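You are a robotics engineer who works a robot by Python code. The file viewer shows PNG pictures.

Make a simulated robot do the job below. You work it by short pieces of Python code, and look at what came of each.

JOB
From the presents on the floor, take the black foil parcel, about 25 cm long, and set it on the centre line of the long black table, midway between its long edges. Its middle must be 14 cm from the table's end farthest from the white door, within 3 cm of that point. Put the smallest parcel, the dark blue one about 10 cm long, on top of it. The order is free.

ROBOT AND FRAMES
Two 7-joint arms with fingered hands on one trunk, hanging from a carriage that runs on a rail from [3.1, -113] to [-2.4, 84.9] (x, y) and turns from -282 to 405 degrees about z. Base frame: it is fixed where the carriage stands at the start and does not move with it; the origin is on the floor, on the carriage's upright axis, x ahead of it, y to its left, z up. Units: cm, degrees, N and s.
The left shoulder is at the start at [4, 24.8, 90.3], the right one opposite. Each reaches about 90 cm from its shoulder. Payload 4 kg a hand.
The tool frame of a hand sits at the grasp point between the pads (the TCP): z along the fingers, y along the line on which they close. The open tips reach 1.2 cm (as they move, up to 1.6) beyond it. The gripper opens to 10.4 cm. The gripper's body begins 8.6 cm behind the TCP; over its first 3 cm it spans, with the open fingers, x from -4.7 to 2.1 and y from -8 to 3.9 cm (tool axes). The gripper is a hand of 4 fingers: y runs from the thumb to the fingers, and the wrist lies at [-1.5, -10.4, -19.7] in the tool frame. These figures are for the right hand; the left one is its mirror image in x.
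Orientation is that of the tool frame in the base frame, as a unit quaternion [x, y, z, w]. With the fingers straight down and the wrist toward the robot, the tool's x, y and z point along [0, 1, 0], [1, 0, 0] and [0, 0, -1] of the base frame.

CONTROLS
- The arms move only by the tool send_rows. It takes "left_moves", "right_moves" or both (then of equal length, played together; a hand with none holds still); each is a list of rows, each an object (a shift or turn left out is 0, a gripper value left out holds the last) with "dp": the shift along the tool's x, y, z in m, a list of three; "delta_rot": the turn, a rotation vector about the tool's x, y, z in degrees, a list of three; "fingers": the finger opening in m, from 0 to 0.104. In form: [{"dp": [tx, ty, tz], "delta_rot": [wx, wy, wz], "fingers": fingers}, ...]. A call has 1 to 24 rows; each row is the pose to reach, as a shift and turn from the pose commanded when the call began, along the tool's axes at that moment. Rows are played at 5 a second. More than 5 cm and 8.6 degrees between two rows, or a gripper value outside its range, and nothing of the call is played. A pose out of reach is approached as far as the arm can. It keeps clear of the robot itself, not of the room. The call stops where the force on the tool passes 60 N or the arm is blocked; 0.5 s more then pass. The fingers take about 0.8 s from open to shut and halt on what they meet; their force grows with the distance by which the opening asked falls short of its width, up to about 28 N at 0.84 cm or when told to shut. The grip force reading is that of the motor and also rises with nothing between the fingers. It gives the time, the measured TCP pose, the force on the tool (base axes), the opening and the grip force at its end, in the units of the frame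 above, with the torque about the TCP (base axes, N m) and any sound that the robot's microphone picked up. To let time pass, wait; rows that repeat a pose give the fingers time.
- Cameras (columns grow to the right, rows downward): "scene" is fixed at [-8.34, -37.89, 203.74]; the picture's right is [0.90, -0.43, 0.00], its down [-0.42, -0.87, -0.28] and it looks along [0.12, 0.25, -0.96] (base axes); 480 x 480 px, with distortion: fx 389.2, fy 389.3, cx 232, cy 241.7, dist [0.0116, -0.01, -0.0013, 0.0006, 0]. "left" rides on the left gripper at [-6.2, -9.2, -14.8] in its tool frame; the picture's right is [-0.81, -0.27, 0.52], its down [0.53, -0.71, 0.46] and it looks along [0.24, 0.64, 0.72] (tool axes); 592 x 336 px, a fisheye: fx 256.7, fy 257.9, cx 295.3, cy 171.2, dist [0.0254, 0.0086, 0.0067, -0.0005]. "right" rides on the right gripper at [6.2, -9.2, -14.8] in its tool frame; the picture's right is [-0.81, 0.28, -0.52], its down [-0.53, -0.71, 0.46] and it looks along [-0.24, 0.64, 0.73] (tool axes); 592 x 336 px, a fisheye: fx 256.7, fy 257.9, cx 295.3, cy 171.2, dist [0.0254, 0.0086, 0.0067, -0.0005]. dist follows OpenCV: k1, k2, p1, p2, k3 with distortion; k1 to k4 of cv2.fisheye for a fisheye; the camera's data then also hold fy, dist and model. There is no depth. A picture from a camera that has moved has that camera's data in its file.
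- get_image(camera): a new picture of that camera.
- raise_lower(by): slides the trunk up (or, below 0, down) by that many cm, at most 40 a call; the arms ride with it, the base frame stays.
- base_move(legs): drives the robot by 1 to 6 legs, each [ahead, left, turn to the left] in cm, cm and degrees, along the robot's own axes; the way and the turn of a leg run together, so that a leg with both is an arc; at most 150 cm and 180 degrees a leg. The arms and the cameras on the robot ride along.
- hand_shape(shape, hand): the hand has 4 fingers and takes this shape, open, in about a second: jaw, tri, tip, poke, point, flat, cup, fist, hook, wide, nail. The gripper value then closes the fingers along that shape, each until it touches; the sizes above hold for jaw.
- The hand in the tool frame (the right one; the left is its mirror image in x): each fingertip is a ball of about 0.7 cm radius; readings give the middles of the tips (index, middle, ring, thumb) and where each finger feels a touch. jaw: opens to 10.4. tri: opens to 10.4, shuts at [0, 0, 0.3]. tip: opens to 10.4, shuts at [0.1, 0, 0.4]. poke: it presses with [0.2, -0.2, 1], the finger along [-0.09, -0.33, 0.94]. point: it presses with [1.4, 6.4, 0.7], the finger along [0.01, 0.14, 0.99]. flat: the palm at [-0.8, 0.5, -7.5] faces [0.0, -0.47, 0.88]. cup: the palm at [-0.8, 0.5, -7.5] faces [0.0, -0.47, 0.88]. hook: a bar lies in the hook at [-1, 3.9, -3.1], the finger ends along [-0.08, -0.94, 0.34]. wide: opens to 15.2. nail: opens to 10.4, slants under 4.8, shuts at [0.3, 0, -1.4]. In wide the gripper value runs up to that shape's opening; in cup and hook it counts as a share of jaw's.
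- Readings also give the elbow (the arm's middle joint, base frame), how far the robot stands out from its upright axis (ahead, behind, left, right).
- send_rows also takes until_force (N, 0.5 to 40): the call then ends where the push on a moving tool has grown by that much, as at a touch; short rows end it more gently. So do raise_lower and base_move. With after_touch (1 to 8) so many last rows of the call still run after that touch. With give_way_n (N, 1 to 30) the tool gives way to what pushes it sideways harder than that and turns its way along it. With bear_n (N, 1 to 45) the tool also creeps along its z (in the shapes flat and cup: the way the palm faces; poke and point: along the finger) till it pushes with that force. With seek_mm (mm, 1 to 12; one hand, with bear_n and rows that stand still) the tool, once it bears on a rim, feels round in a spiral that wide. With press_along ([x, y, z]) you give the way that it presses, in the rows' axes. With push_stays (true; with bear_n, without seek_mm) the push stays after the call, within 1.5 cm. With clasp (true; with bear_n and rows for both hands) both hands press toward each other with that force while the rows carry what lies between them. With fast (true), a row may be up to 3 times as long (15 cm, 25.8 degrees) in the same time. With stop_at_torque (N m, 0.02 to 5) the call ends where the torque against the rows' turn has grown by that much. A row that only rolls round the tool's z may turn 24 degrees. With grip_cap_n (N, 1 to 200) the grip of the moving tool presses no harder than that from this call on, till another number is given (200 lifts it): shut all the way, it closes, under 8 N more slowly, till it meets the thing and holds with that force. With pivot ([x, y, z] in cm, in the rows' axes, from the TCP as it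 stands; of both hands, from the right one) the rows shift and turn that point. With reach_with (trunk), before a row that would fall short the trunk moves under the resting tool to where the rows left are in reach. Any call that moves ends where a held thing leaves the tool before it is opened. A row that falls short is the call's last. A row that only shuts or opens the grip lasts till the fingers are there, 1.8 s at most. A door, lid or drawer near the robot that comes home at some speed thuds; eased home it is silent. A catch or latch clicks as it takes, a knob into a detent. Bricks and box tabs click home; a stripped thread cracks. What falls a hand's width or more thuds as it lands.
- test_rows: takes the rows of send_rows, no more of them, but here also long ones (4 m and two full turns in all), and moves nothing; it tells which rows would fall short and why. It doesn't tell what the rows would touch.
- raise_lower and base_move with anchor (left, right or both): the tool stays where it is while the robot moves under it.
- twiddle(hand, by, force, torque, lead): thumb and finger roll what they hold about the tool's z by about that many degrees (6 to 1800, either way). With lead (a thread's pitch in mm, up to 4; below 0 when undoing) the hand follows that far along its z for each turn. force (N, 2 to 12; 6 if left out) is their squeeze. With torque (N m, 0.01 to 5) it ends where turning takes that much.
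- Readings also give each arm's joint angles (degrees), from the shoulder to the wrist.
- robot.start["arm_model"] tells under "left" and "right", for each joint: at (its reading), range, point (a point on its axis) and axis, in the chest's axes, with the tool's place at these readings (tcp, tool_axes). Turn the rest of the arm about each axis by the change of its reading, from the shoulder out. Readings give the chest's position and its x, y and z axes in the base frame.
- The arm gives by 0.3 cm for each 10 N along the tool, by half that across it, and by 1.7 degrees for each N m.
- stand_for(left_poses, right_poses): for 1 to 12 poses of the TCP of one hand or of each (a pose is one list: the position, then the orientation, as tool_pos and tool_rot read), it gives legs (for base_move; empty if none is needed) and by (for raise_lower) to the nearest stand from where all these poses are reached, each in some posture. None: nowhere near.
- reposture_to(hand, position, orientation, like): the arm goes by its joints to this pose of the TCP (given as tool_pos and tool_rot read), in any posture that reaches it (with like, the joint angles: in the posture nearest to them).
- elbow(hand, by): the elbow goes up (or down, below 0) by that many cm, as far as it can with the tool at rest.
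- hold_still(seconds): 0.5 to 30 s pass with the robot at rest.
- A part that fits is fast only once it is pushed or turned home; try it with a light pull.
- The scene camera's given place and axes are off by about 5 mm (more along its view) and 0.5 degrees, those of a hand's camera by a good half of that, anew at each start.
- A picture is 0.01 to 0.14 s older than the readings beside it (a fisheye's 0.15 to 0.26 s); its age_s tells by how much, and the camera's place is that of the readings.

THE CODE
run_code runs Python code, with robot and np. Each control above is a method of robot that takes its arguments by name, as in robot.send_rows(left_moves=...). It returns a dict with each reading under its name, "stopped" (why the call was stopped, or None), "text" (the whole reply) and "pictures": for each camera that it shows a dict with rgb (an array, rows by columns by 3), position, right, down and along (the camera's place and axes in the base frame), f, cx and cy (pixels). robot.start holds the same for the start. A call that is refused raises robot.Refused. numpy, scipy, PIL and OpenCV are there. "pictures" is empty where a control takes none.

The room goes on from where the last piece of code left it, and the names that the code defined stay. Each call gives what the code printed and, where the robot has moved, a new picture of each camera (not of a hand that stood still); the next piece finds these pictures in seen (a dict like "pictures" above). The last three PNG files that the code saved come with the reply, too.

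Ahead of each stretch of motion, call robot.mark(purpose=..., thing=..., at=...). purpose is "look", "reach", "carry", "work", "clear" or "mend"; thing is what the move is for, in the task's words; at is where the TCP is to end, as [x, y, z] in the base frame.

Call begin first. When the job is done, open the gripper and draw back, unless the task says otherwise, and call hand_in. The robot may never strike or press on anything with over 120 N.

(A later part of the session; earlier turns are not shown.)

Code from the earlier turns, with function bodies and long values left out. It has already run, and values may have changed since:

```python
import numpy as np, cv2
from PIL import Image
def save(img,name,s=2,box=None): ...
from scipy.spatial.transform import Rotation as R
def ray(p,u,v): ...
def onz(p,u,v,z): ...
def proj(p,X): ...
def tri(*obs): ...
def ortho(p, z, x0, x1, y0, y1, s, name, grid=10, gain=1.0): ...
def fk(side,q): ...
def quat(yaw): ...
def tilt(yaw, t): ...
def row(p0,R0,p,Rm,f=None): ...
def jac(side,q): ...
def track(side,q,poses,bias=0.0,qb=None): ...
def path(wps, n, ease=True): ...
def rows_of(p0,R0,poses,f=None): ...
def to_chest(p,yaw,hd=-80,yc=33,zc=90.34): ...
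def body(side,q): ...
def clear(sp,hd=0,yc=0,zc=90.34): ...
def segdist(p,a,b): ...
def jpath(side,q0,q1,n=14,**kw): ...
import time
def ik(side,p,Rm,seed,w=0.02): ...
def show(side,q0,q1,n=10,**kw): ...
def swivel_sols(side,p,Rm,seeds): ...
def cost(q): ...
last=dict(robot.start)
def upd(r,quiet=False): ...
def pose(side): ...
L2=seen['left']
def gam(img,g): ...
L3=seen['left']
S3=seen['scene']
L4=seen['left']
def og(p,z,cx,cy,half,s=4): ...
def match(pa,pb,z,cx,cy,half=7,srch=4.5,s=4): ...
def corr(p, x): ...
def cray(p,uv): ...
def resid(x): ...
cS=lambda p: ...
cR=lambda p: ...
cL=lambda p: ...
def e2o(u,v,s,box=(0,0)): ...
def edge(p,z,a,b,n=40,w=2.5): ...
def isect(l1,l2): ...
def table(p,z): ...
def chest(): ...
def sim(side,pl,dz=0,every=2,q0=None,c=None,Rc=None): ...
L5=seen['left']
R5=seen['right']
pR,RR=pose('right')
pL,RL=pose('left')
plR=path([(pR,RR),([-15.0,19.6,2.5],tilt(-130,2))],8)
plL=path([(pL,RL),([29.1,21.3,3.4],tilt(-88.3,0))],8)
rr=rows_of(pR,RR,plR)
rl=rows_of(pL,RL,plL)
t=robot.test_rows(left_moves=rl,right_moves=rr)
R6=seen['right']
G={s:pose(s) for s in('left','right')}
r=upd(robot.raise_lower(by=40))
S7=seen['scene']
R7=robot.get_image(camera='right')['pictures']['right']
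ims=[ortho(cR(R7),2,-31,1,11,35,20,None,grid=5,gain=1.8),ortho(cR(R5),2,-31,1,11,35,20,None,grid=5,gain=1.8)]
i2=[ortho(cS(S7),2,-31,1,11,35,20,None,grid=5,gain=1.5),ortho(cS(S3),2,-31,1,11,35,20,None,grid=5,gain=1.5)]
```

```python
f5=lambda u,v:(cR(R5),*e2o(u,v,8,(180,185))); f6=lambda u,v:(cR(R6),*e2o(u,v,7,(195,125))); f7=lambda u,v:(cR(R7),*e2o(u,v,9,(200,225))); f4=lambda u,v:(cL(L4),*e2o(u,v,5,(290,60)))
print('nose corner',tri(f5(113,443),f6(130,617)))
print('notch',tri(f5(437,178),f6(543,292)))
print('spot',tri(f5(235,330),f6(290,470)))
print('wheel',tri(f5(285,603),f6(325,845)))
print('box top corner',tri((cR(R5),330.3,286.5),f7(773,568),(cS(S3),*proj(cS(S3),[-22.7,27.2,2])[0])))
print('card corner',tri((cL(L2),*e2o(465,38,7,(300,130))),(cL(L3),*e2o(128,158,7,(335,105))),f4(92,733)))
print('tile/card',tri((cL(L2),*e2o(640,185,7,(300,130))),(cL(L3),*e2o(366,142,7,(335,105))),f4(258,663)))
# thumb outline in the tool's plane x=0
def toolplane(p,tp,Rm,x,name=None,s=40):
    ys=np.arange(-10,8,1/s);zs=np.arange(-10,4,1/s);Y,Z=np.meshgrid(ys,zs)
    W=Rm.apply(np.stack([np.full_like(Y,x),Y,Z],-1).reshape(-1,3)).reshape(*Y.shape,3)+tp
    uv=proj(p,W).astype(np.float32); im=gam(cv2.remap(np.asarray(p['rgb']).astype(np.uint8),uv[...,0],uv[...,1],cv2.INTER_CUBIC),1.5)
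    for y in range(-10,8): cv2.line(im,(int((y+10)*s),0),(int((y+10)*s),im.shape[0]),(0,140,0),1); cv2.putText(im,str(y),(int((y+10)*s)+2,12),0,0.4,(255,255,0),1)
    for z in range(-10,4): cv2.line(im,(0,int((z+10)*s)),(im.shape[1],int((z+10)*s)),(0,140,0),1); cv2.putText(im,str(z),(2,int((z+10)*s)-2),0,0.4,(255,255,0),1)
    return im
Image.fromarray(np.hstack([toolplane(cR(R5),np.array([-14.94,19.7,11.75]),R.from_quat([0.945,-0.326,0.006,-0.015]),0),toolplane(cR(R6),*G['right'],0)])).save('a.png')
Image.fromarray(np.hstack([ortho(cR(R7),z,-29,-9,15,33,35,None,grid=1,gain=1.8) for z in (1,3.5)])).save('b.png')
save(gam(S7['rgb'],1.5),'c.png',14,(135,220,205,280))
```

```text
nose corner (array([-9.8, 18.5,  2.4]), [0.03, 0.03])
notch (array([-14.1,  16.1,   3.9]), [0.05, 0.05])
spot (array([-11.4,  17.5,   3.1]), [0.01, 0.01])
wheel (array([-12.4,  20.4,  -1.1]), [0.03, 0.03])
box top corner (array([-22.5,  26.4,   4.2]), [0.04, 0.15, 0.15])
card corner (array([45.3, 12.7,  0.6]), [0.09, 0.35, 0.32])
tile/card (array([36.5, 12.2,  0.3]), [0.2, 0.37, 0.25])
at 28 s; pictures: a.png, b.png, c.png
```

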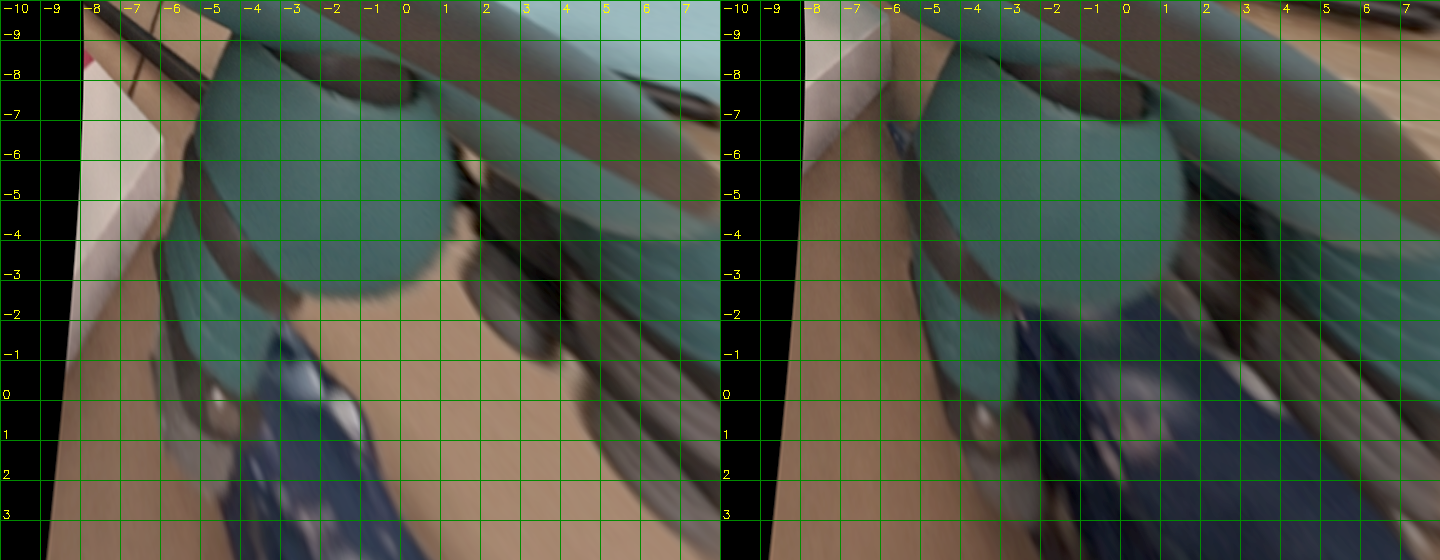

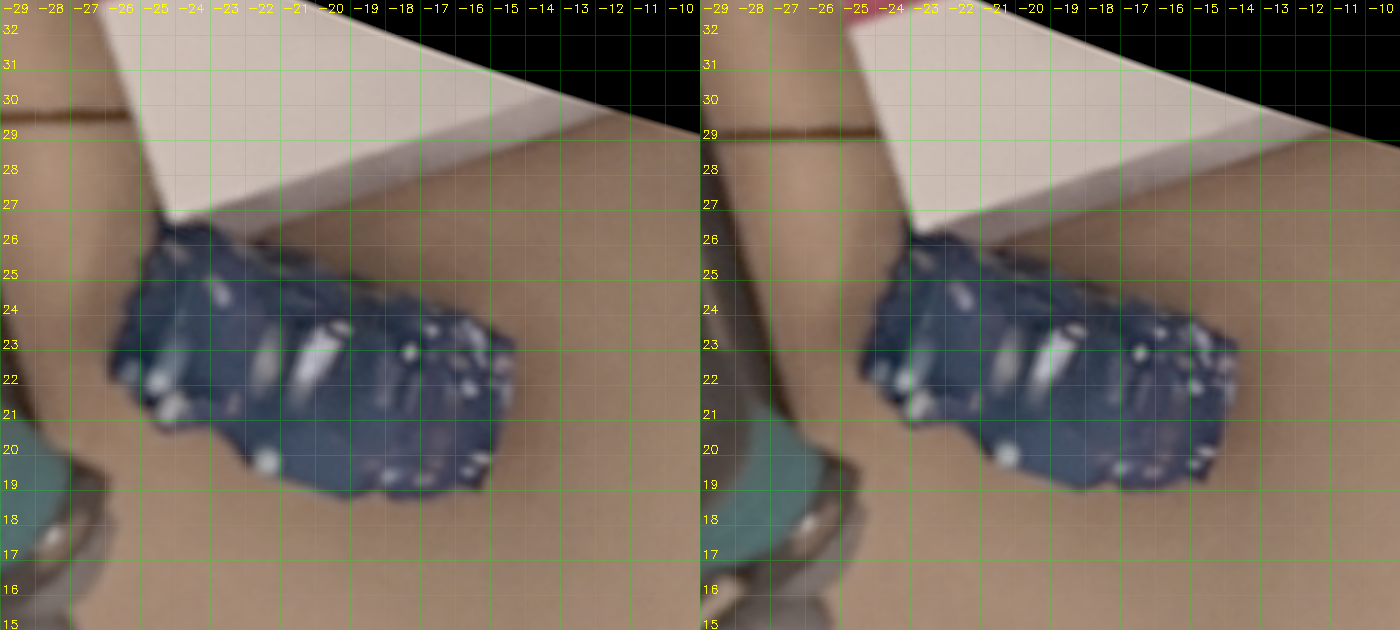

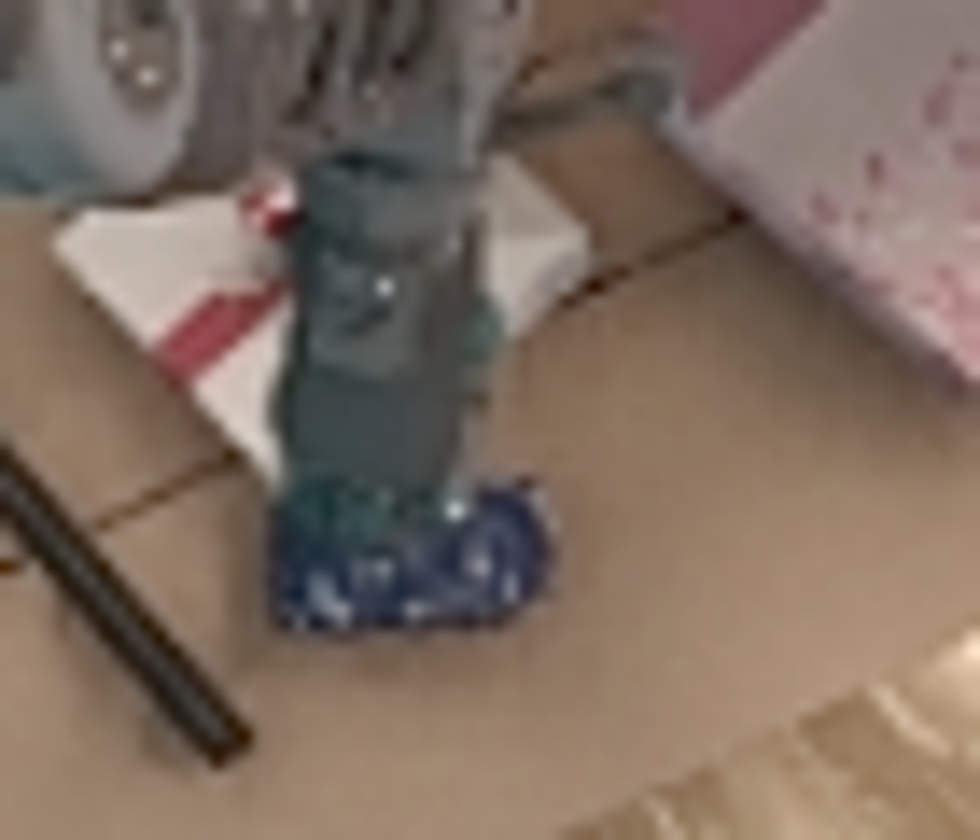

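```python
tB=np.array([-18.16,22.06,2.15]); RB=tilt(-107.6,0)
pR,RR=pose('right'); pL,RL=pose('left')
print('left anchored'); sim('left',[(pL+[0,0,18.1-d],RL) for d in np.linspace(0,18.1,6)][::-1],-18.1,5)
print('right'); q=sim('right',[(pR+[0,0,-18.1+d],RR) for d in np.linspace(0,18.1,6)],-18.1,5)
q=sim('right',path([(pR,RR),(tB+[0,0,7],RB)],8),-18.1,4,q)
q=sim('right',path([(tB+[0,0,7],RB),(tB,RB)],4),-18.1,1,q)
print('left true'); sim('left',[(pL+[0,0,-18.1+d],RL) for d in np.linspace(0,18.1,6)],-18.1,2)
print(robot.test_rows(right_moves=[row(pR,RR,tB+[0,0,18.1+7],RB),row(pR,RR,tB+[0,0,18.1],RB)])['text'])
```

```text
left anchored
    [29.  21.4 22.3] [-37.  11.  -5. 101.  22. -28. -23.] [23. 61. 61.] 0.01 12.2 leg
    [29.  21.4 40.4] [-48.  10.   1. 137.  18. -52. -17.] [21. 66. 64.] 0.0 12.2 leg
right
    [-15.3  19.9   3.6] [  16.    4. -133.   40. -162.   62.   -1.] [-20.  19.  56.] 0.0 11.8 frames
    [-15.3  19.9  21.7] [  38.   24. -135.  101. -163.   93.    4.] [-27.   5.  63.] 0.0 7.4 frames
    [-16.8  21.   15. ] [  35.   14. -147.   85. -164.   84.    6.] [-22.   8.  60.] 0.19 10.4 frames
    [-18.2  22.1   9.2] [  26.    9. -147.   67. -164.   77.    2.] [-21.  13.  58.] 3.18 10.9 frames
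    [-18.2  22.1   7.4] [  23.    7. -147.   60. -164.   73.    2.] [-21.  15.  57.] 3.12 11.0 frames
    [-18.2  22.1   5.6] [  20.    5. -147.   53. -164.   70.    1.] [-21.  17.  57.] 3.06 11.2 frames
    [-18.2  22.1   3.9] [  16.    3. -147.   43. -164.   65.    1.] [-21.  19.  56.] 2.99 11.4 frames
    [-18.2  22.1   2.2] [  10.    0. -147.   31. -164.   59.   -1.] [-20.  23.  56.] 2.91 11.8 frames
left true
    [29.  21.4  7.9] [-15.  16. -25.  59.  36.  -2. -25.] [29. 51. 57.] 0.0 12.2 leg
    [29.  21.4 15.1] [-29.  13. -11.  83.  27. -17. -26.] [25. 57. 59.] 0.0 12.2 leg
    [29.  21.4 22.3] [-37.  11.  -5. 101.  22. -27. -23.] [23. 61. 61.] 0.0 12.2 leg
right hand would fall short: row 1, 2 (row 1: joint 3, 5 at its end (1 is at the shoulder); short by 2.7 cm and 9.0 degrees; another posture of the arm reaches the last pose; with reach_with the robot looks for a place from which the rows are in reach)
right fingertips at the last pose, as now bent (base frame): [[-17.7, 21.0, 19.9], [-19.4, 21.3, 19.9], [-21.2, 21.2, 20.3], [-17.7, 22.9, 20.1]]
at 28 s; pictures: scene, right
```

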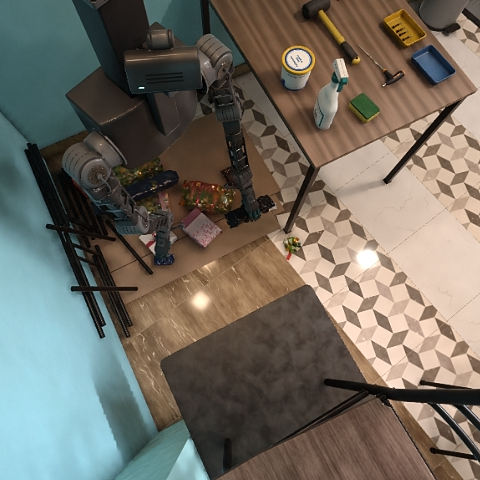

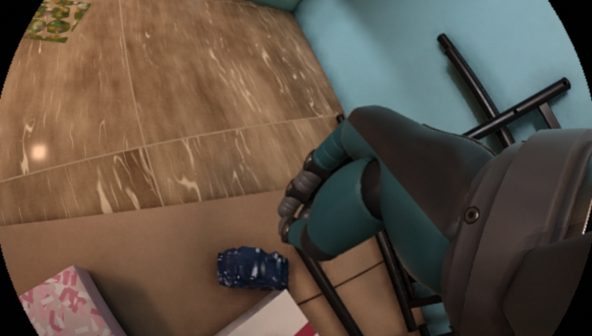

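```python
for ty in (-12,-10,-8,8,10,12):
    Rm=tilt(-107.6,0)*R.from_rotvec([0,np.radians(ty),0])
    t=robot.test_rows(right_moves=[row(pR,RR,tB+[0,0,18.1+7],Rm),row(pR,RR,tB+[0,0,18.1],Rm)])['text']
    print(ty,t[:140].replace('\n',' | '))
    if 'every' in t:
        q=sim('right',path([(pR+[0,0,-18.1],RR),(tB+[0,0,7],Rm),(tB,Rm)],8),-18.1,4)
        print('   tips',(Rm.apply([[0.67,2.79,0.4],[-1.16,2.97,0.42],[-2.78,2.88,0.08],[0.1,-3.16,0.33]])+tB).round(2).tolist(), 'cam',(Rm.apply([6.2,-9.2,-14.8])+tB).round(1))
```

```text
-12 every row is in reach | right fingertips at the last pose, as now bent (base frame): [[-17.8, 21.0, 19.8], [-19.4, 21.3, 20.2], [-21.2, 21.1, 
    [-18.   21.9   9.1] [  25.   10. -141.   65. -163.   78.  -11.] [-22.  13.  58.] 0.0 9.9 frames
    [-18.2  22.1   2.2] [   9.   -2. -142.   25. -162.   59.  -20.] [-19.  24.  56.] 0.0 13.0 frames
   tips [[-18.46, 19.23, 1.62], [-20.22, 19.6, 1.98], [-21.64, 20.14, 2.65], [-17.18, 25.06, 1.81]] cam [-6.7 28.1 15.3]
-10 every row is in reach | right fingertips at the last pose, as now bent (base frame): [[-17.8, 21.0, 19.8], [-19.4, 21.3, 20.1], [-21.2, 21.1, 
    [-18.   21.9   9.1] [  25.   10. -143.   65. -164.   77.   -8.] [-22.  13.  58.] 0.01 10.0 frames
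    [-18.2  22.1   2.1] [   9.   -1. -143.   27. -163.   59.  -17.] [-19.  23.  56.] 0.0 12.7 frames
   tips [[-18.44, 19.22, 1.64], [-20.22, 19.6, 1.94], [-21.65, 20.15, 2.55], [-17.17, 25.06, 1.81]] cam [-7.1 28.2 15.6]
-8 every row is in reach | right fingertips at the last pose, as now bent (base frame): [[-17.8, 21.0, 19.8], [-19.4, 21.3, 20.1], [-21.2, 21.1, 
    [-18.   22.    9.1] [  26.   10. -145.   66. -164.   77.   -6.] [-22.  13.  58.] 0.01 10.4 frames
    [-18.2  22.1   2.2] [  10.   -1. -146.   28. -163.   59.  -13.] [-19.  23.  56.] 0.0 12.5 frames
   tips [[-18.42, 19.22, 1.66], [-20.21, 19.59, 1.9], [-21.67, 20.15, 2.46], [-17.15, 25.06, 1.81]] cam [-7.6 28.4 15.9]
8 right hand would fall short: row 1, 2 (row 1: joint 3, 5 at its end (1 is at the shoulder); short by 3.9 cm and 14.0 degrees; another postur
10 right hand would fall short: row 1, 2 (row 1: joint 3, 5 at its end (1 is at the shoulder); short by 4.1 cm and 15.0 degrees; another postur
12 right hand would fall short: row 1, 2 (row 1: joint 3, 5 at its end (1 is at the shoulder); short by 4.3 cm and 16.0 degrees; another postur
at 28 s; pictures: scene
```

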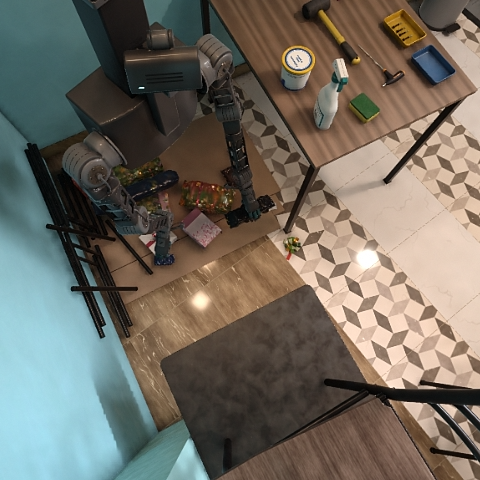

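```python
RB=tilt(-107.6,0)*R.from_rotvec([0,np.radians(-9.5),0])
CMD={s:pose(s) for s in('left','right')}
def go(left=None,right=None,fl=None,fr=None,quiet=False,test=True,**kw):
    a={}
    if left is not None: a['left_moves']=rows_of(*CMD['left'],left,fl)
    if right is not None: a['right_moves']=rows_of(*CMD['right'],right,fr)
    if test:
        t=robot.test_rows(**a)['text']; assert 'fall short' not in t,t
    r=upd(robot.send_rows(**a,**kw),quiet)
    for s,pl in(('left',left),('right',right)):
        if pl is not None: CMD[s]=pose(s) if r['stopped'] else (np.array(pl[-1][0],float),pl[-1][1])
    return r
robot.mark(purpose='mend',thing='dark blue parcel',at=list(tB+[0,0,7]))
r=upd(robot.raise_lower(by=-18.4,anchor='both'),True)
print(r['stopped'],last['chest position'],last['trunk travel left (down, up)'],last['left_tool_pos'],last['right_tool_pos'],last['left_width'],last['right_joint angles'])
assert r['stopped'] is None
CMD={s:pose(s) for s in('left','right')}
r=go(right=path([CMD['right'],(tB+[0,0,7],RB)],8),fr=0.074)
```

```text
None [-1.02, 38.13, 88.14] [-0.1, 76.2] [28.98, 21.35, 22.53] [-15.29, 19.73, 21.71] 7.92 [38.2, 24.0, -135.1, 100.5, -162.8, 93.2, 4.3]
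t: 32.9
left_tool_pos: [28.96, 21.33, 22.5]
left_tool_rot: [1.0, 0.014, -0.001, 0.001]
left_contact_force: [0.0, 0.0, -2.3]
left_moment: [-0.01, -0.02, 0.01]
left_width: 7.92
left_grasp_force: 15.5
left_shape: jaw
left_fingertips: [[-0.59, 4.69, 0.49], [1.07, 4.61, 0.44], [2.77, 4.59, 0.02], [0.02, -4.28, 0.26]]
left_touch: [[-0.73, 4.21, -1.28], [1.04, 4.11, 0.34], [2.8, 4.14, -0.02], [0.06, -3.92, 0.21]]
left_joint angles: [-36.9, 11.8, -5.8, 101.5, 21.2, -27.7, -21.7]
left_elbow: [23.25, 61.49, 60.73]
right_tool_pos: [-18.12, 21.85, 9.22]
right_tool_rot: [0.985, -0.154, -0.082, -0.012]
right_contact_force: [-0.4, -0.3, -0.7]
right_moment: [-0.01, -0.04, 0.0]
right_width: 7.34
right_grasp_force: 0.0
right_shape: jaw
right_fingertips: [[0.55, 4.38, 0.37], [-1.04, 4.38, 0.42], [-2.76, 4.43, -0.03], [-0.01, -4.49, 0.35]]
right_joint angles: [25.7, 9.6, -144.6, 66.1, -164.2, 78.4, -11.0]
right_elbow: [-21.87, 12.98, 57.85]
right joints allow a turn about the tool's z of: [310.0, 0.0]
trunk travel left (down, up): [-0.1, 76.2]
robot x, y, heading: [-1.26, 38.12, -68.5]
stands out: [34.0, 20.0, 37.2, 36.3]
chest position: [-1.05, 38.14, 87.81]
chest axes: [[0.3654, -0.9309, -0.0001], [0.9309, 0.3654, -0.0001], [0.0002, 0.0, 1.0]]
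at 33 s; pictures: scene, right
```

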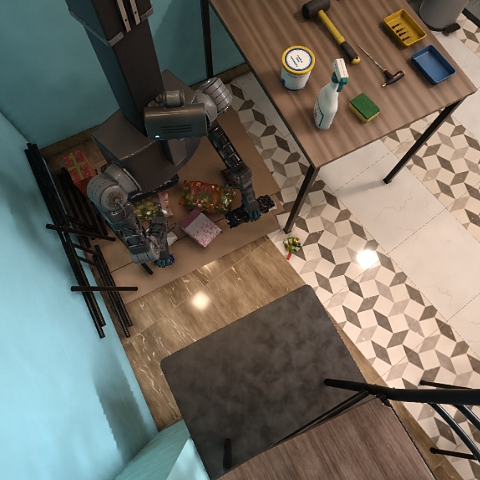

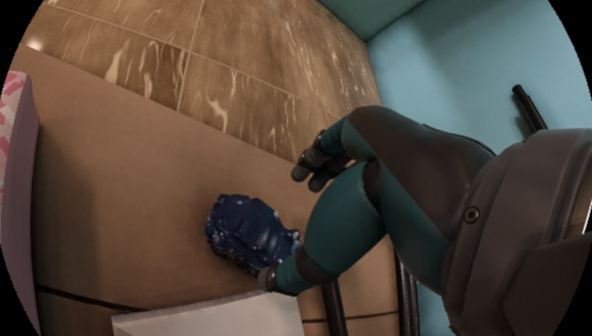

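```python
R8=seen['right']; print(R8['position'])
def marks(im,x0,y1,s,pts,r):
    for p in pts: cv2.circle(im,(int((p[0]-x0)*s),int((y1-p[1])*s)),int(r*s),(255,0,0),1)
    return im
pR,RR=pose('right')
tips=RB.apply(np.array(last['right_fingertips']))+tB+(pR-CMD['right'][0]); print(tips.round(2))
Image.fromarray(np.hstack([marks(ortho(cR(R8),z,-29,-9,15,33,35,None,grid=1,gain=1.8),-29,33,35,tips,0.75) for z in (2.2,4.2)])).save('b.png')
save(gam(R8['rgb'],1.9),'a.png',9,(195,180,325,305))
```

```text
[-7.19 28.41 23.  ]
[[-18.99  17.53   1.76]
 [-20.49  18.01   1.98]
 [-22.05  18.45   2.71]
 [-16.83  26.15   1.88]]
at 33 s; pictures: b.png, a.png
```

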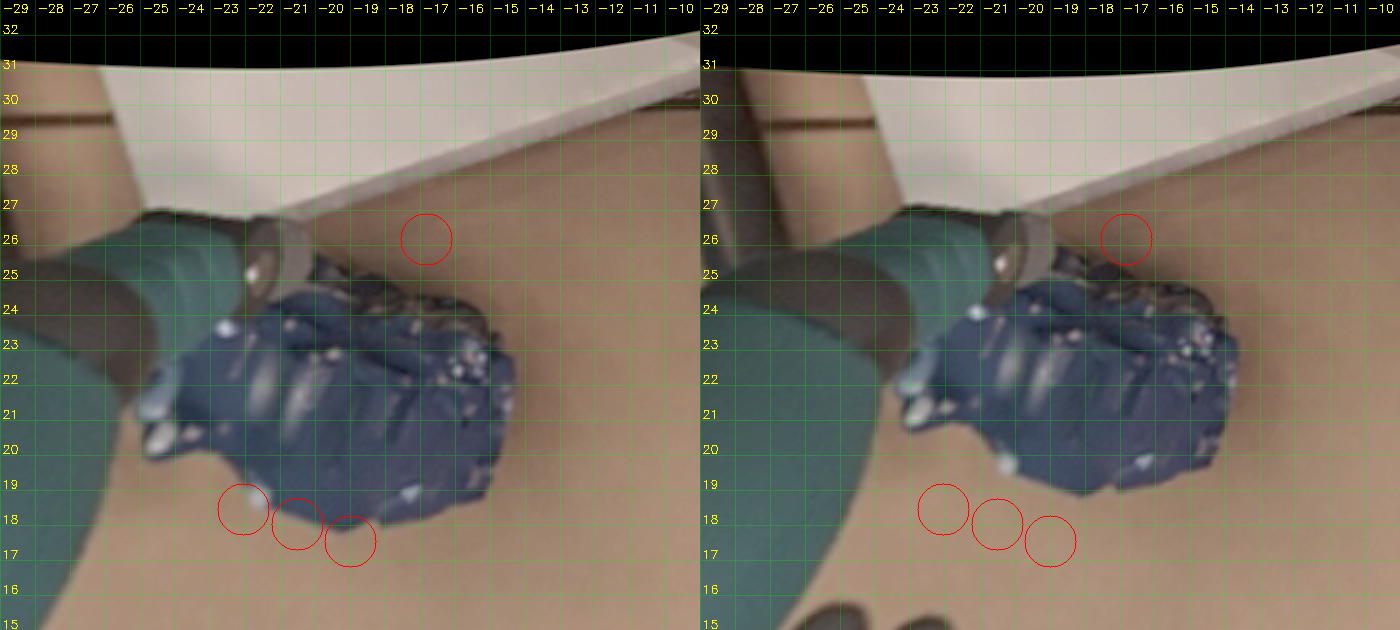

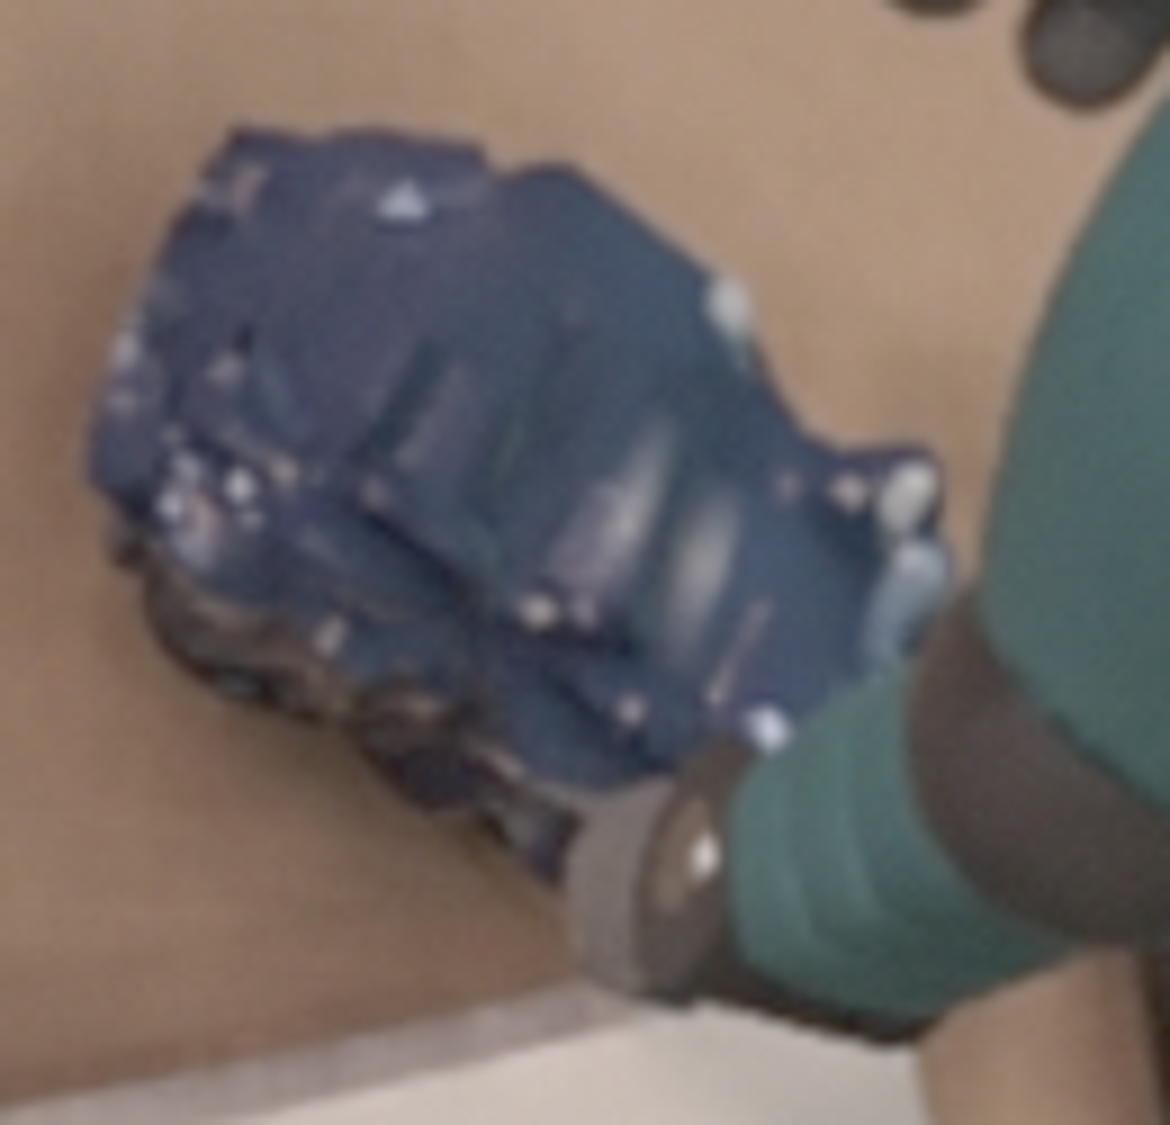

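```python
robot.mark(purpose='mend',thing='dark blue parcel',at=list(tB))
r=go(right=path([CMD['right'],(tB+[0,0.05,-0.05],RB)],7),until_force=5)
assert r['stopped'] is None
r=go(right=[CMD['right']]*2,fr=0.0,grip_cap_n=10,test=False)
```

```text
t: 36.4
left_tool_pos: [28.97, 21.31, 22.49]
left_tool_rot: [1.0, 0.014, -0.001, 0.001]
left_contact_force: [-0.1, 0.4, -1.8]
left_moment: [0.0, -0.02, -0.02]
left_width: 7.91
left_grasp_force: 15.0
left_shape: jaw
left_fingertips: [[-0.59, 4.69, 0.49], [1.07, 4.61, 0.44], [2.77, 4.59, 0.02], [0.02, -4.28, 0.26]]
left_touch: [[-0.68, 4.25, -1.25], [1.11, 4.08, 0.46], [2.85, 4.1, 0.01], [-0.01, -3.96, 0.21]]
left_joint angles: [-36.8, 11.8, -5.8, 101.5, 21.2, -27.7, -21.7]
left_elbow: [23.25, 61.49, 60.73]
right_tool_pos: [-18.1, 22.09, 2.24]
right_tool_rot: [0.984, -0.155, -0.082, -0.012]
right_contact_force: [-0.2, 0.5, 0.7]
right_moment: [-0.03, 0.02, -0.03]
right_width: 7.34
right_grasp_force: 0.1
right_shape: jaw
right_fingertips: [[0.55, 4.38, 0.37], [-1.04, 4.38, 0.42], [-2.76, 4.43, -0.03], [-0.01, -4.49, 0.35]]
right_joint angles: [10.3, -0.7, -143.7, 29.4, -162.9, 60.6, -15.7]
right_elbow: [-19.54, 23.25, 55.66]
right joints allow a turn about the tool's z of: [10.0, 0.0]
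trunk travel left (down, up): [-0.1, 76.2]
robot x, y, heading: [-1.26, 38.12, -68.5]
stands out: [34.0, 20.0, 37.2, 31.6]
chest position: [-1.04, 38.13, 87.81]
chest axes: [[0.3654, -0.9309, 0.0], [0.9309, 0.3654, -0.0001], [0.0001, 0.0001, 1.0]]
t: 38.1
left_tool_pos: [28.98, 21.32, 22.49]
left_tool_rot: [1.0, 0.014, -0.001, 0.001]
left_contact_force: [0.2, -0.3, -2.5]
left_mean force: [0.22, 0.0, -1.86]
left_moment: [0.03, 0.02, -0.01]
left_width: 7.91
left_grasp_force: 15.4
left_shape: jaw
left_fingertips: [[-0.59, 4.69, 0.49], [1.07, 4.61, 0.44], [2.77, 4.59, 0.02], [0.02, -4.28, 0.26]]
left_touch: [[-0.69, 4.15, -1.31], [1.06, 4.16, 0.35], [2.75, 4.07, 0.07], [0.03, -3.92, 0.18]]
left_joint angles: [-36.8, 11.8, -5.8, 101.5, 21.2, -27.7, -21.7]
left_elbow: [23.25, 61.49, 60.73]
right_tool_pos: [-18.15, 22.05, 2.24]
right_tool_rot: [0.985, -0.154, -0.082, -0.012]
right_contact_force: [0.4, 0.1, -0.1]
right_mean force: [-0.18, -0.17, -0.04]
right_moment: [0.02, -0.02, 0.01]
right_width: 4.59
right_grasp_force: 10.0
right_shape: jaw
right_fingertips: [[0.53, 2.88, 0.43], [-1.06, 3.05, 0.42], [-2.87, 3.05, -0.02], [0.08, -3.18, 0.31]]
right_touch: [[0.62, 2.43, 0.37], [-1.06, 2.38, 0.4], [-2.75, 2.34, -0.03], [0.03, -2.59, 0.25]]
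right_joint angles: [10.4, -0.6, -143.7, 29.4, -162.9, 60.6, -15.7]
right_elbow: [-19.54, 23.07, 55.68]
right joints allow a turn about the tool's z of: [10.0, 0.0]
trunk travel left (down, up): [-0.1, 76.2]
robot x, y, heading: [-1.26, 38.12, -68.5]
stands out: [34.0, 20.0, 37.2, 31.6]
chest position: [-1.04, 38.14, 87.8]
chest axes: [[0.3654, -0.9309, -0.0001], [0.9309, 0.3654, -0.0001], [0.0001, 0.0, 1.0]]
at 38 s; pictures: scene, right
```

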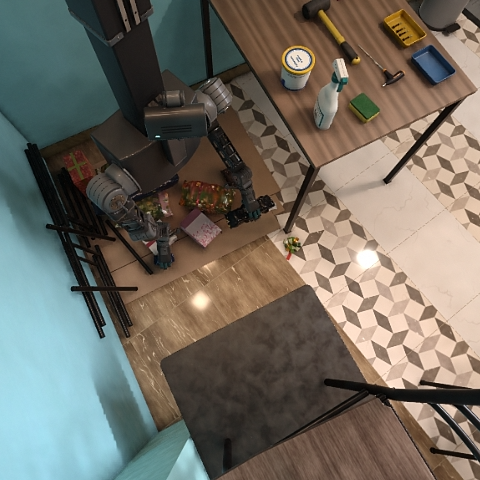

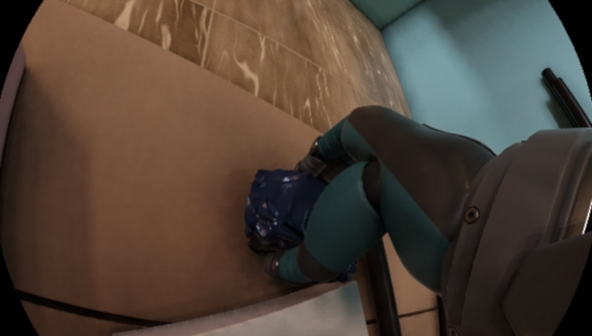

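```python
R9=seen['right']; G['right']=pose('right')
robot.mark(purpose='carry',thing='dark blue parcel',at=list(tB+[0.3,-1,5]))
r=go(right=path([CMD['right'],(tB+[0.3,-1,5],RB)],7))
Ra=robot.get_image(camera='right')['pictures']['right']
time.sleep(2)
Rb=robot.get_image(camera='right')['pictures']['right']
Image.fromarray(np.hstack([cv2.resize(gam(k['rgb'],2)[150:300,230:370],None,fx=3.5,fy=3.5,interpolation=cv2.INTER_CUBIC) for k in (R9,Ra,Rb)])).save('a.png')
```

```text
t: 40.0
left_tool_pos: [29.0, 21.33, 22.49]
left_tool_rot: [1.0, 0.014, -0.001, 0.001]
left_contact_force: [0.4, 0.2, -2.5]
left_moment: [-0.01, 0.01, 0.01]
left_width: 7.53
left_grasp_force: 14.6
left_shape: jaw
left_fingertips: [[-0.59, 4.68, 0.41], [1.07, 4.61, 0.44], [2.77, 4.59, 0.02], [0.02, -4.28, 0.26]]
left_touch: [[-0.61, 4.17, 0.24], [1.19, 4.24, 0.41], [2.75, 4.16, -0.03], [-0.01, -3.83, 0.3]]
left_joint angles: [-36.8, 11.8, -5.8, 101.5, 21.2, -27.7, -21.7]
left_elbow: [23.25, 61.49, 60.73]
right_tool_pos: [-17.74, 21.02, 7.13]
right_tool_rot: [0.985, -0.154, -0.081, -0.012]
right_contact_force: [0.1, -0.4, 0.2]
right_moment: [-0.03, -0.03, -0.01]
right_width: 4.33
right_grasp_force: 9.7
right_shape: jaw
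right_fingertips: [[0.55, 2.78, 0.4], [-1.13, 2.98, 0.48], [-2.69, 3.02, 0.0], [0.08, -3.18, 0.31]]
right_touch: [[0.67, 2.29, 0.43], [-1.15, 2.45, 0.46], [-2.74, 2.36, 0.07], [-0.02, -2.56, 0.22]]
right_joint angles: [23.5, 7.7, -144.3, 58.5, -163.7, 73.9, -12.4]
right_elbow: [-21.14, 14.53, 57.0]
right joints allow a turn about the tool's z of: [320.0, 0.0]
trunk travel left (down, up): [-0.1, 76.2]
robot x, y, heading: [-1.26, 38.11, -68.5]
stands out: [34.0, 20.0, 37.2, 35.2]
chest position: [-1.02, 38.14, 87.81]
chest axes: [[0.3654, -0.9309, 0.0], [0.9309, 0.3654, 0.0], [0.0, 0.0, 1.0]]
at 40 s; pictures: scene, right, left, a.png
```

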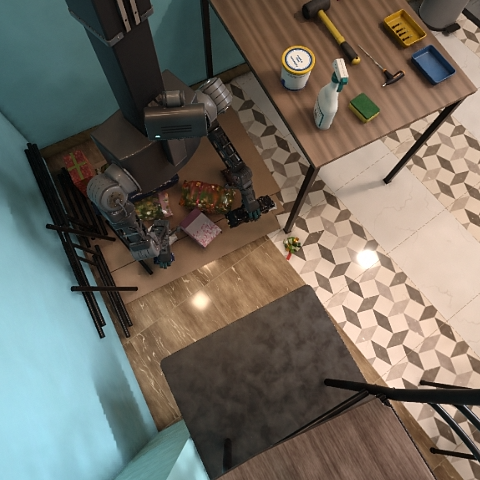

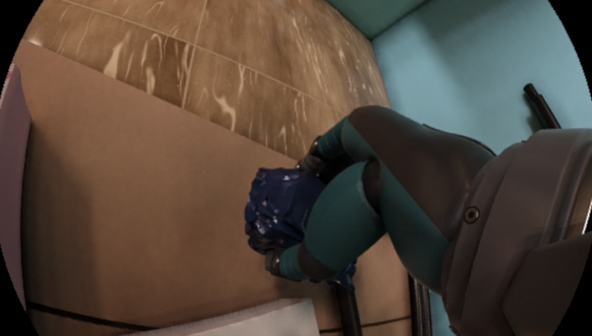

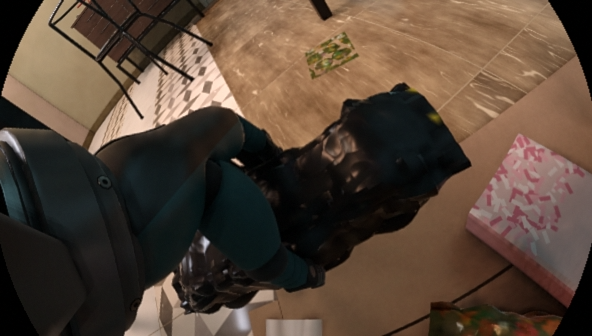

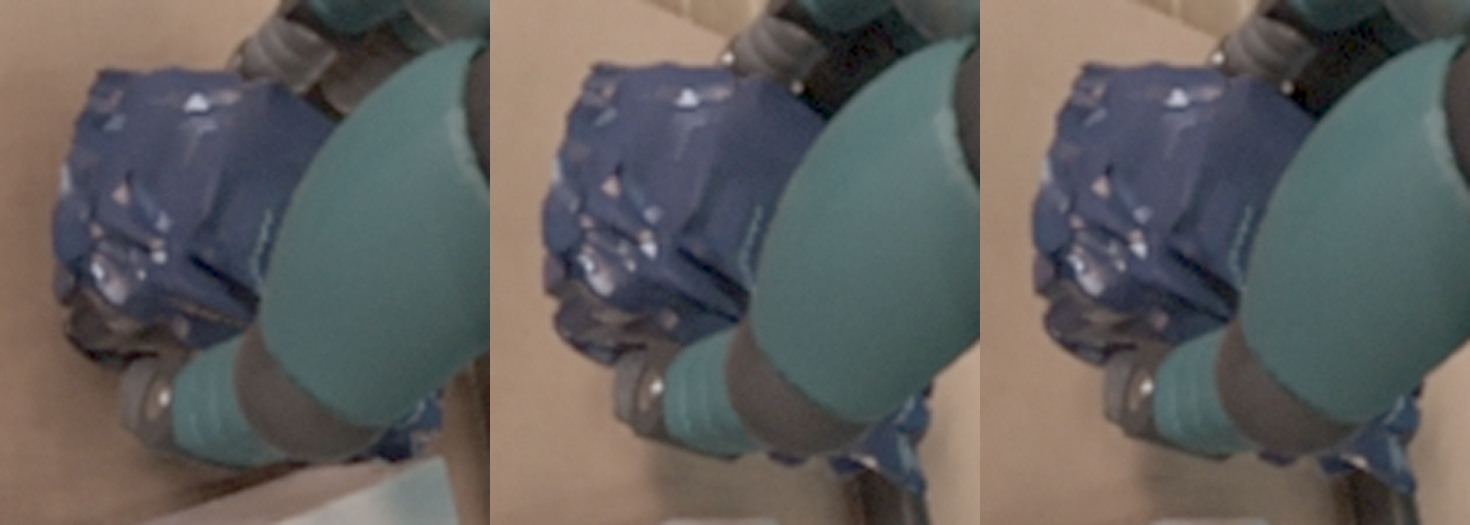

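```python
La=seen['left']
TGT=np.array([-1.8,-41.9]); ZT=75.4
def rigid(c0,R0,hd,yc,zc):
    c1=np.array([-0.04-0.0278*yc,yc,zc]); R1=R.from_euler('z',hd,degrees=True); D=R1*R0.inv()
    return c1,R1,(lambda p,Rm:(c1+D.apply(p-c0),D*Rm)),(lambda p,Rm:(c0+D.inv().apply(np.array(p,float)-c1),D.inv()*Rm))
c0,Rc0=chest(); c0=c0+[0,0,40]
leanB=R.from_rotvec([0,np.radians(-9.5),0])
for hd,yc in ((-68.5,10),(-76,12)):
    print('=======',hd,yc)
    c1,R1,fw,bw=rigid(c0,Rc0,hd,yc,c0[2])
    pL,RL=CMD['left']; pL=pL+[0,0,40]; pR,RR=CMD['right']; pR=pR+[0,0,40]
    endL=bw([TGT[0]-0.3,TGT[1],ZT+3+9],quat(-88.3))
    plL=path([(pL,RL),(np.array([17,6,72]),quat(-86)),endL],14); print('left up',endL[0].round(1))
    q=sim('left',plL,40,3)
    q=sim('left',path([fw(*endL),([TGT[0]-0.3,TGT[1],ZT+3],quat(-88.3))],4),0,4,q,c1,R1)
    endR=bw([-14,-6,66],quat(-112+(hd+68.5))*leanB); print('right up',endR[0].round(1))
    q=sim('right',path([(pR,RR),endR],14),40,5)
    q=sim('right',path([fw(*endR),([-9,-14,84],quat(-106)*leanB),([-5,-28,92],quat(-96)*leanB),([-3,-42,89],quat(-88.3)*leanB),([-3,-42,84],quat(-88.3)*leanB)],16),0,2,q,c1,R1)
```

```text
======= -68.5 10
left up [ -2.9 -13.8  87.4]
    [25.6 16.6 65.2] [-34.   3.  -6. 105.  11. -35. -20.] [19. 58. 99.] 0.0 13.4 wood
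    [18.4  7.6 70.9] [-28. -14. -11. 107.  -8. -45. -15.] [11. 52. 99.] 0.0 20.7 wood
    [10.8 -0.8 76.8] [-19. -23. -20. 102. -24. -54.  -6.] [ 8. 45. 99.] 0.01 18.1 black
    [ 2.8 -8.7 83. ] [ -0. -23. -34.  89. -28. -65.  13.] [11. 36. 99.] 0.01 12.2 black
    [ -2.9 -13.8  87.4] [ 18. -23. -44.  76. -20. -72.  29.] [ 14.  28. 101.] 0.02 11.5 black
    [ -2.1 -41.9  78.4] [ 18. -22. -45.  63. -22. -59.  34.] [ 15.  -0. 101.] 0.0 0.4 black
right up [-14.7  22.2  66. ]
    [-17.   21.4  52.4] [  31.   12. -144.   76. -163.   83.  -11.] [-22.  10.  99.] 0.0 16.0 frames
    [-15.7  21.8  59.9] [  38.   16. -143.   95. -161.   94.   -9.] [-23.   6. 101.] 0.0 17.8 frames
    [-14.7  22.2  66. ] [  43.   19. -141.  108. -159.  103.   -8.] [-23.   4. 103.] 0.0 20.9 frames
    [-12.6  -7.4  72.1] [  49.   21. -139.  120. -156.  109.  -10.] [-23. -27. 106.] 0.0 11.7 black
    [-10.6 -10.5  79.2] [  58.   24. -135.  132. -152.  115.  -14.] [-23. -30. 110.] 0.0 9.6 black
    [ -8.8 -14.6  84.6] [  68.   27. -131.  139. -145.  115.  -20.] [-24. -33. 115.] 0.0 9.2 black
    [ -6.7 -20.7  89.5] [  80.   33. -126.  143. -140.  110.  -33.] [-26. -34. 121.] 0.0 11.7 black
    [ -5.  -27.9  92. ] [  90.   40. -125.  139. -139.  100.  -49.] [-30. -34. 126.] 0.0 14.2 black
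    [ -3.6 -37.1  91.1] [  94.   43. -125.  127. -140.   86.  -64.] [-32. -34. 128.] 0.0 10.4 chair
    [ -3.  -42.   88.5] [  93.   42. -127.  118. -142.   77.  -70.] [-31. -34. 127.] 0.0 5.5 chair
    [ -3. -42.  84.] [  88.   39. -128.  113. -146.   75.  -67.] [-30. -34. 125.] 0.0 5.5 chair
======= -76 12
left up [  4.2 -15.5  87.4]
    [25.4 17.1 65. ] [-35.   3.  -6. 105.  11. -34. -20.] [19. 59. 99.] 0.0 13.5 wood
    [18.7  8.4 70.4] [-29. -13. -11. 107.  -7. -45. -16.] [12. 52. 99.] 0.0 20.4 wood
    [12.8 -0.4 76.3] [-19. -23. -18. 102. -23. -53.  -6.] [ 8. 45. 99.] 0.01 18.4 black
    [ 7.5 -9.3 82.7] [ -0. -23. -28.  91. -29. -65.  13.] [11. 36. 98.] 0.01 11.6 black
    [  4.2 -15.5  87.4] [ 17. -23. -35.  79. -24. -72.  26.] [ 14.  28. 101.] 0.01 10.7 black
    [ -2.1 -41.9  78.4] [ 17. -21. -34.  66. -26. -59.  32.] [ 14.   0. 100.] 0.0 0.4 black
right up [-12.2  18.5  66. ]
    [-16.3  20.4  52.4] [  32.   12. -143.   76. -162.   83.  -12.] [-22.  10.  99.] 0.0 16.7 frames
    [-14.   19.3  59.9] [  41.   16. -141.   95. -159.   93.  -12.] [-22.   5. 102.] 0.0 19.5 frames
    [-12.2  18.5  66. ] [  47.   18. -138.  107. -156.  100.  -12.] [-23.   2. 105.] 0.0 23.2 frames
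    [-12.6  -7.4  72.1] [  54.   20. -137.  119. -154.  106.  -15.] [-27. -23. 107.] 0.0 12.0 black
    [-10.6 -10.5  79.2] [  63.   22. -134.  130. -150.  110.  -21.] [-27. -26. 112.] 0.0 9.7 black
    [ -8.8 -14.6  84.6] [  73.   24. -130.  136. -145.  110.  -29.] [-27. -28. 117.] 0.0 9.2 black
    [ -6.7 -20.7  89.5] [  84.   29. -125.  137. -140.  104.  -42.] [-30. -30. 123.] 0.0 11.7 black
    [ -5.  -27.9  92. ] [  91.   33. -122.  132. -137.   95.  -56.] [-32. -29. 127.] 0.0 14.2 black
    [ -3.6 -37.1  91.1] [  93.   34. -122.  118. -137.   82.  -70.] [-32. -29. 128.] 0.0 10.4 chair
    [ -3.  -42.   88.5] [  91.   33. -123.  108. -139.   73.  -77.] [-31. -29. 127.] 0.0 5.5 chair
    [ -3. -42.  84.] [  86.   30. -125.  103. -143.   71.  -74.] [-30. -30. 124.] 0.0 5.5 chair
at 40 s; pictures: none, as the robot has not moved
```

```python
robot.mark(purpose='carry',thing='black foil parcel (left hand) and dark blue parcel (right hand)',at=[29,21.3,62.5])
z0=last['chest position'][2]
r=upd(robot.raise_lower(by=40),True)
print(r['stopped'],r.get('heard'),last['chest position'],last['left_tool_pos'],last['right_tool_pos'],last['left_width'],last['right_width'])
assert r['stopped'] is None
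CMD={s:pose(s) for s in('left','right')}
c0,Rc0=chest(); HD,YC=-78,12
c1,R1,fw,bw=rigid(c0,Rc0,HD,YC,c0[2])
endL=bw([-2.15,-41.75,86],quat(-88.3))
plL=path([CMD['left'],(np.array([24,11,70]),quat(-87)),(np.array([15,-4,82]),quat(-83)),endL],14)
endR=bw([-14,-6,64],quat(-118)*leanB)
plR=path([CMD['right'],endR],14)
print(endL[0],endR[0])
sim('left',plL,0,3); sim('right',plR,0,5)
robot.mark(purpose='carry',thing='black foil parcel',at=list(endL[0]))
r=go(left=plL,right=plR)
```

```text
None None [-1.07, 38.09, 127.86] [28.89, 21.45, 62.44] [-17.82, 21.17, 47.09] 7.54 4.38
[  5.9844615  -15.22051453  85.99472429] [-11.56385406  18.1066107   63.99826219]
    [26.9 16.9 65.7] [-34.   5.  -6. 106.  13. -36. -20.] [20. 59. 99.] 0.0 12.0 wood
    [22.4  8.  72.4] [-26.  -8. -10. 111.  -2. -50. -15.] [15. 52. 98.] 0.0 16.9 wood
    [17.5 -0.3 79.7] [-17. -20. -15. 110. -18. -60. -10.] [10. 45. 98.] 0.0 19.1 black
    [11.2 -9.  84.2] [ -1. -23. -24.  96. -27. -67.   8.] [11. 36. 98.] 0.01 12.7 black
    [  6.  -15.2  86. ] [ 14. -23. -32.  79. -26. -70.  25.] [ 14.  29. 100.] 0.01 9.7 black
    [-16.1  20.3  51.8] [  31.   11. -144.   74. -162.   82.  -12.] [-21.  10.  99.] 0.0 17.0 frames
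    [-13.6  19.1  58.5] [  40.   14. -142.   91. -160.   91.  -13.] [-22.   6. 102.] 0.0 19.9 frames
    [-11.6  18.1  64. ] [  46.   16. -140.  103. -157.   97.  -14.] [-22.   3. 104.] 0.0 23.3 frames
t: 48.8
left_tool_pos: [6.03, -15.31, 85.97]
left_tool_rot: [0.995, 0.095, -0.002, 0.001]
left_contact_force: [-0.4, 0.0, -1.4]
left_moment: [-0.02, 0.01, -0.02]
left_width: 7.6
left_grasp_force: 15.0
left_shape: jaw
left_fingertips: [[-0.61, 4.76, 0.36], [1.07, 4.61, 0.44], [2.77, 4.59, 0.02], [0.02, -4.32, 0.23]]
left_touch: [[-0.57, 4.2, 0.36], [1.14, 4.3, 0.34], [2.73, 4.07, -0.12], [0.02, -3.79, 0.32]]
left_joint angles: [34.8, -3.4, -59.6, 79.3, 0.0, -75.8, 51.2]
left_elbow: [26.79, 23.46, 102.37]
right_tool_pos: [-11.41, 17.93, 64.16]
right_tool_rot: [0.984, -0.158, -0.082, -0.012]
right_contact_force: [0.4, -0.3, -0.6]
right_moment: [-0.01, 0.02, -0.04]
right_width: 4.38
right_grasp_force: 10.1
right_shape: jaw
right_fingertips: [[0.55, 2.78, 0.4], [-1.13, 2.98, 0.48], [-2.67, 3.0, 0.0], [0.07, -3.11, 0.33]]
right_touch: [[0.57, 2.32, 0.38], [-1.15, 2.4, 0.4], [-2.63, 2.43, 0.01], [0.12, -2.6, 0.31]]
right_joint angles: [45.7, 16.8, -139.1, 102.9, -158.4, 97.7, -15.1]
right_elbow: [-21.49, 3.03, 104.01]
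left joints allow a turn about the tool's z of: [120.0, -30.0]
right joints allow a turn about the tool's z of: [270.0, -10.0]
trunk travel left (down, up): [-40.1, 36.2]
robot x, y, heading: [-1.26, 38.12, -68.5]
stands out: [59.8, 9.4, 31.3, 39.7]
chest position: [-1.06, 38.09, 127.82]
chest axes: [[0.3654, -0.9308, -0.0001], [0.9308, 0.3654, 0.0001], [0.0, -0.0001, 1.0]]
at 49 s; pictures: scene, right, left
```

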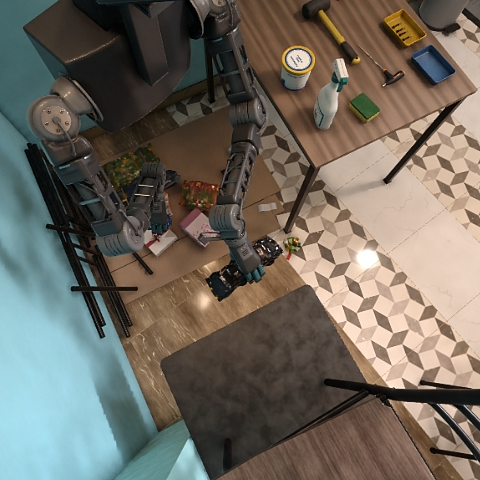

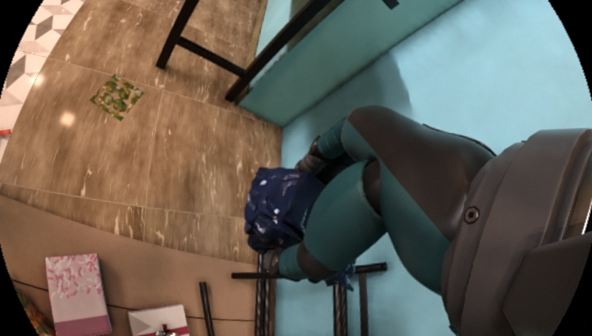

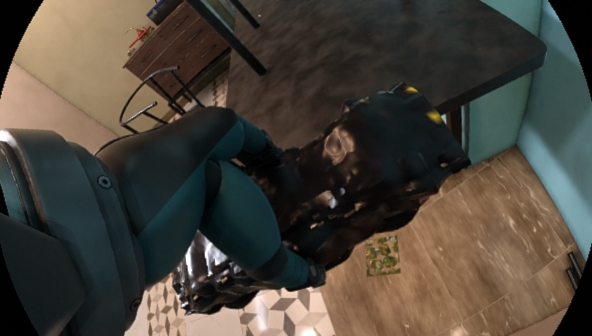

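```python
Lb=seen['left']; Sb=seen['scene']; Rb=seen['right']
save(gam(Lb['rgb'],2),'a.png',6,(400,0,592,140))
ims=[ortho(cL(Lb),75.4,-40,30,-65,-20,14,None,grid=5,gain=2)]
Image.fromarray(ims[0]).save('b.png')
pL,RL=pose('left')
im=ortho(cS(Sb),87.2,-14,26,-30,0,24,None,grid=5,gain=1.8)
pts=[pL+RL.apply(G['left'][1].inv().apply(np.array(x)-G['left'][0])) for x in ([17.3,24.9,4.7],[17.0,17.2,4.7],[41.0,24.9,4.5],[41.6,18.6,4.5],[29.4,21.3,4.5])]
pts+=list(pL+RL.apply(np.array(last['left_fingertips'])))
print(np.round(pts,1))
Image.fromarray(marks(im,-14,0,24,pts,0.3)).save('c.png')
```

```text
[[ -6.1 -13.8  87.4]
 [ -5.2 -21.4  87.4]
 [ 17.3  -9.9  87. ]
 [ 18.9 -16.   87. ]
 [  6.4 -15.3  87.1]
 [  6.3 -20.1  85.6]
 [  8.  -19.6  85.5]
 [  9.6 -19.3  85.9]
 [  5.2 -11.1  85.7]]
at 49 s; pictures: a.png, b.png, c.png
```

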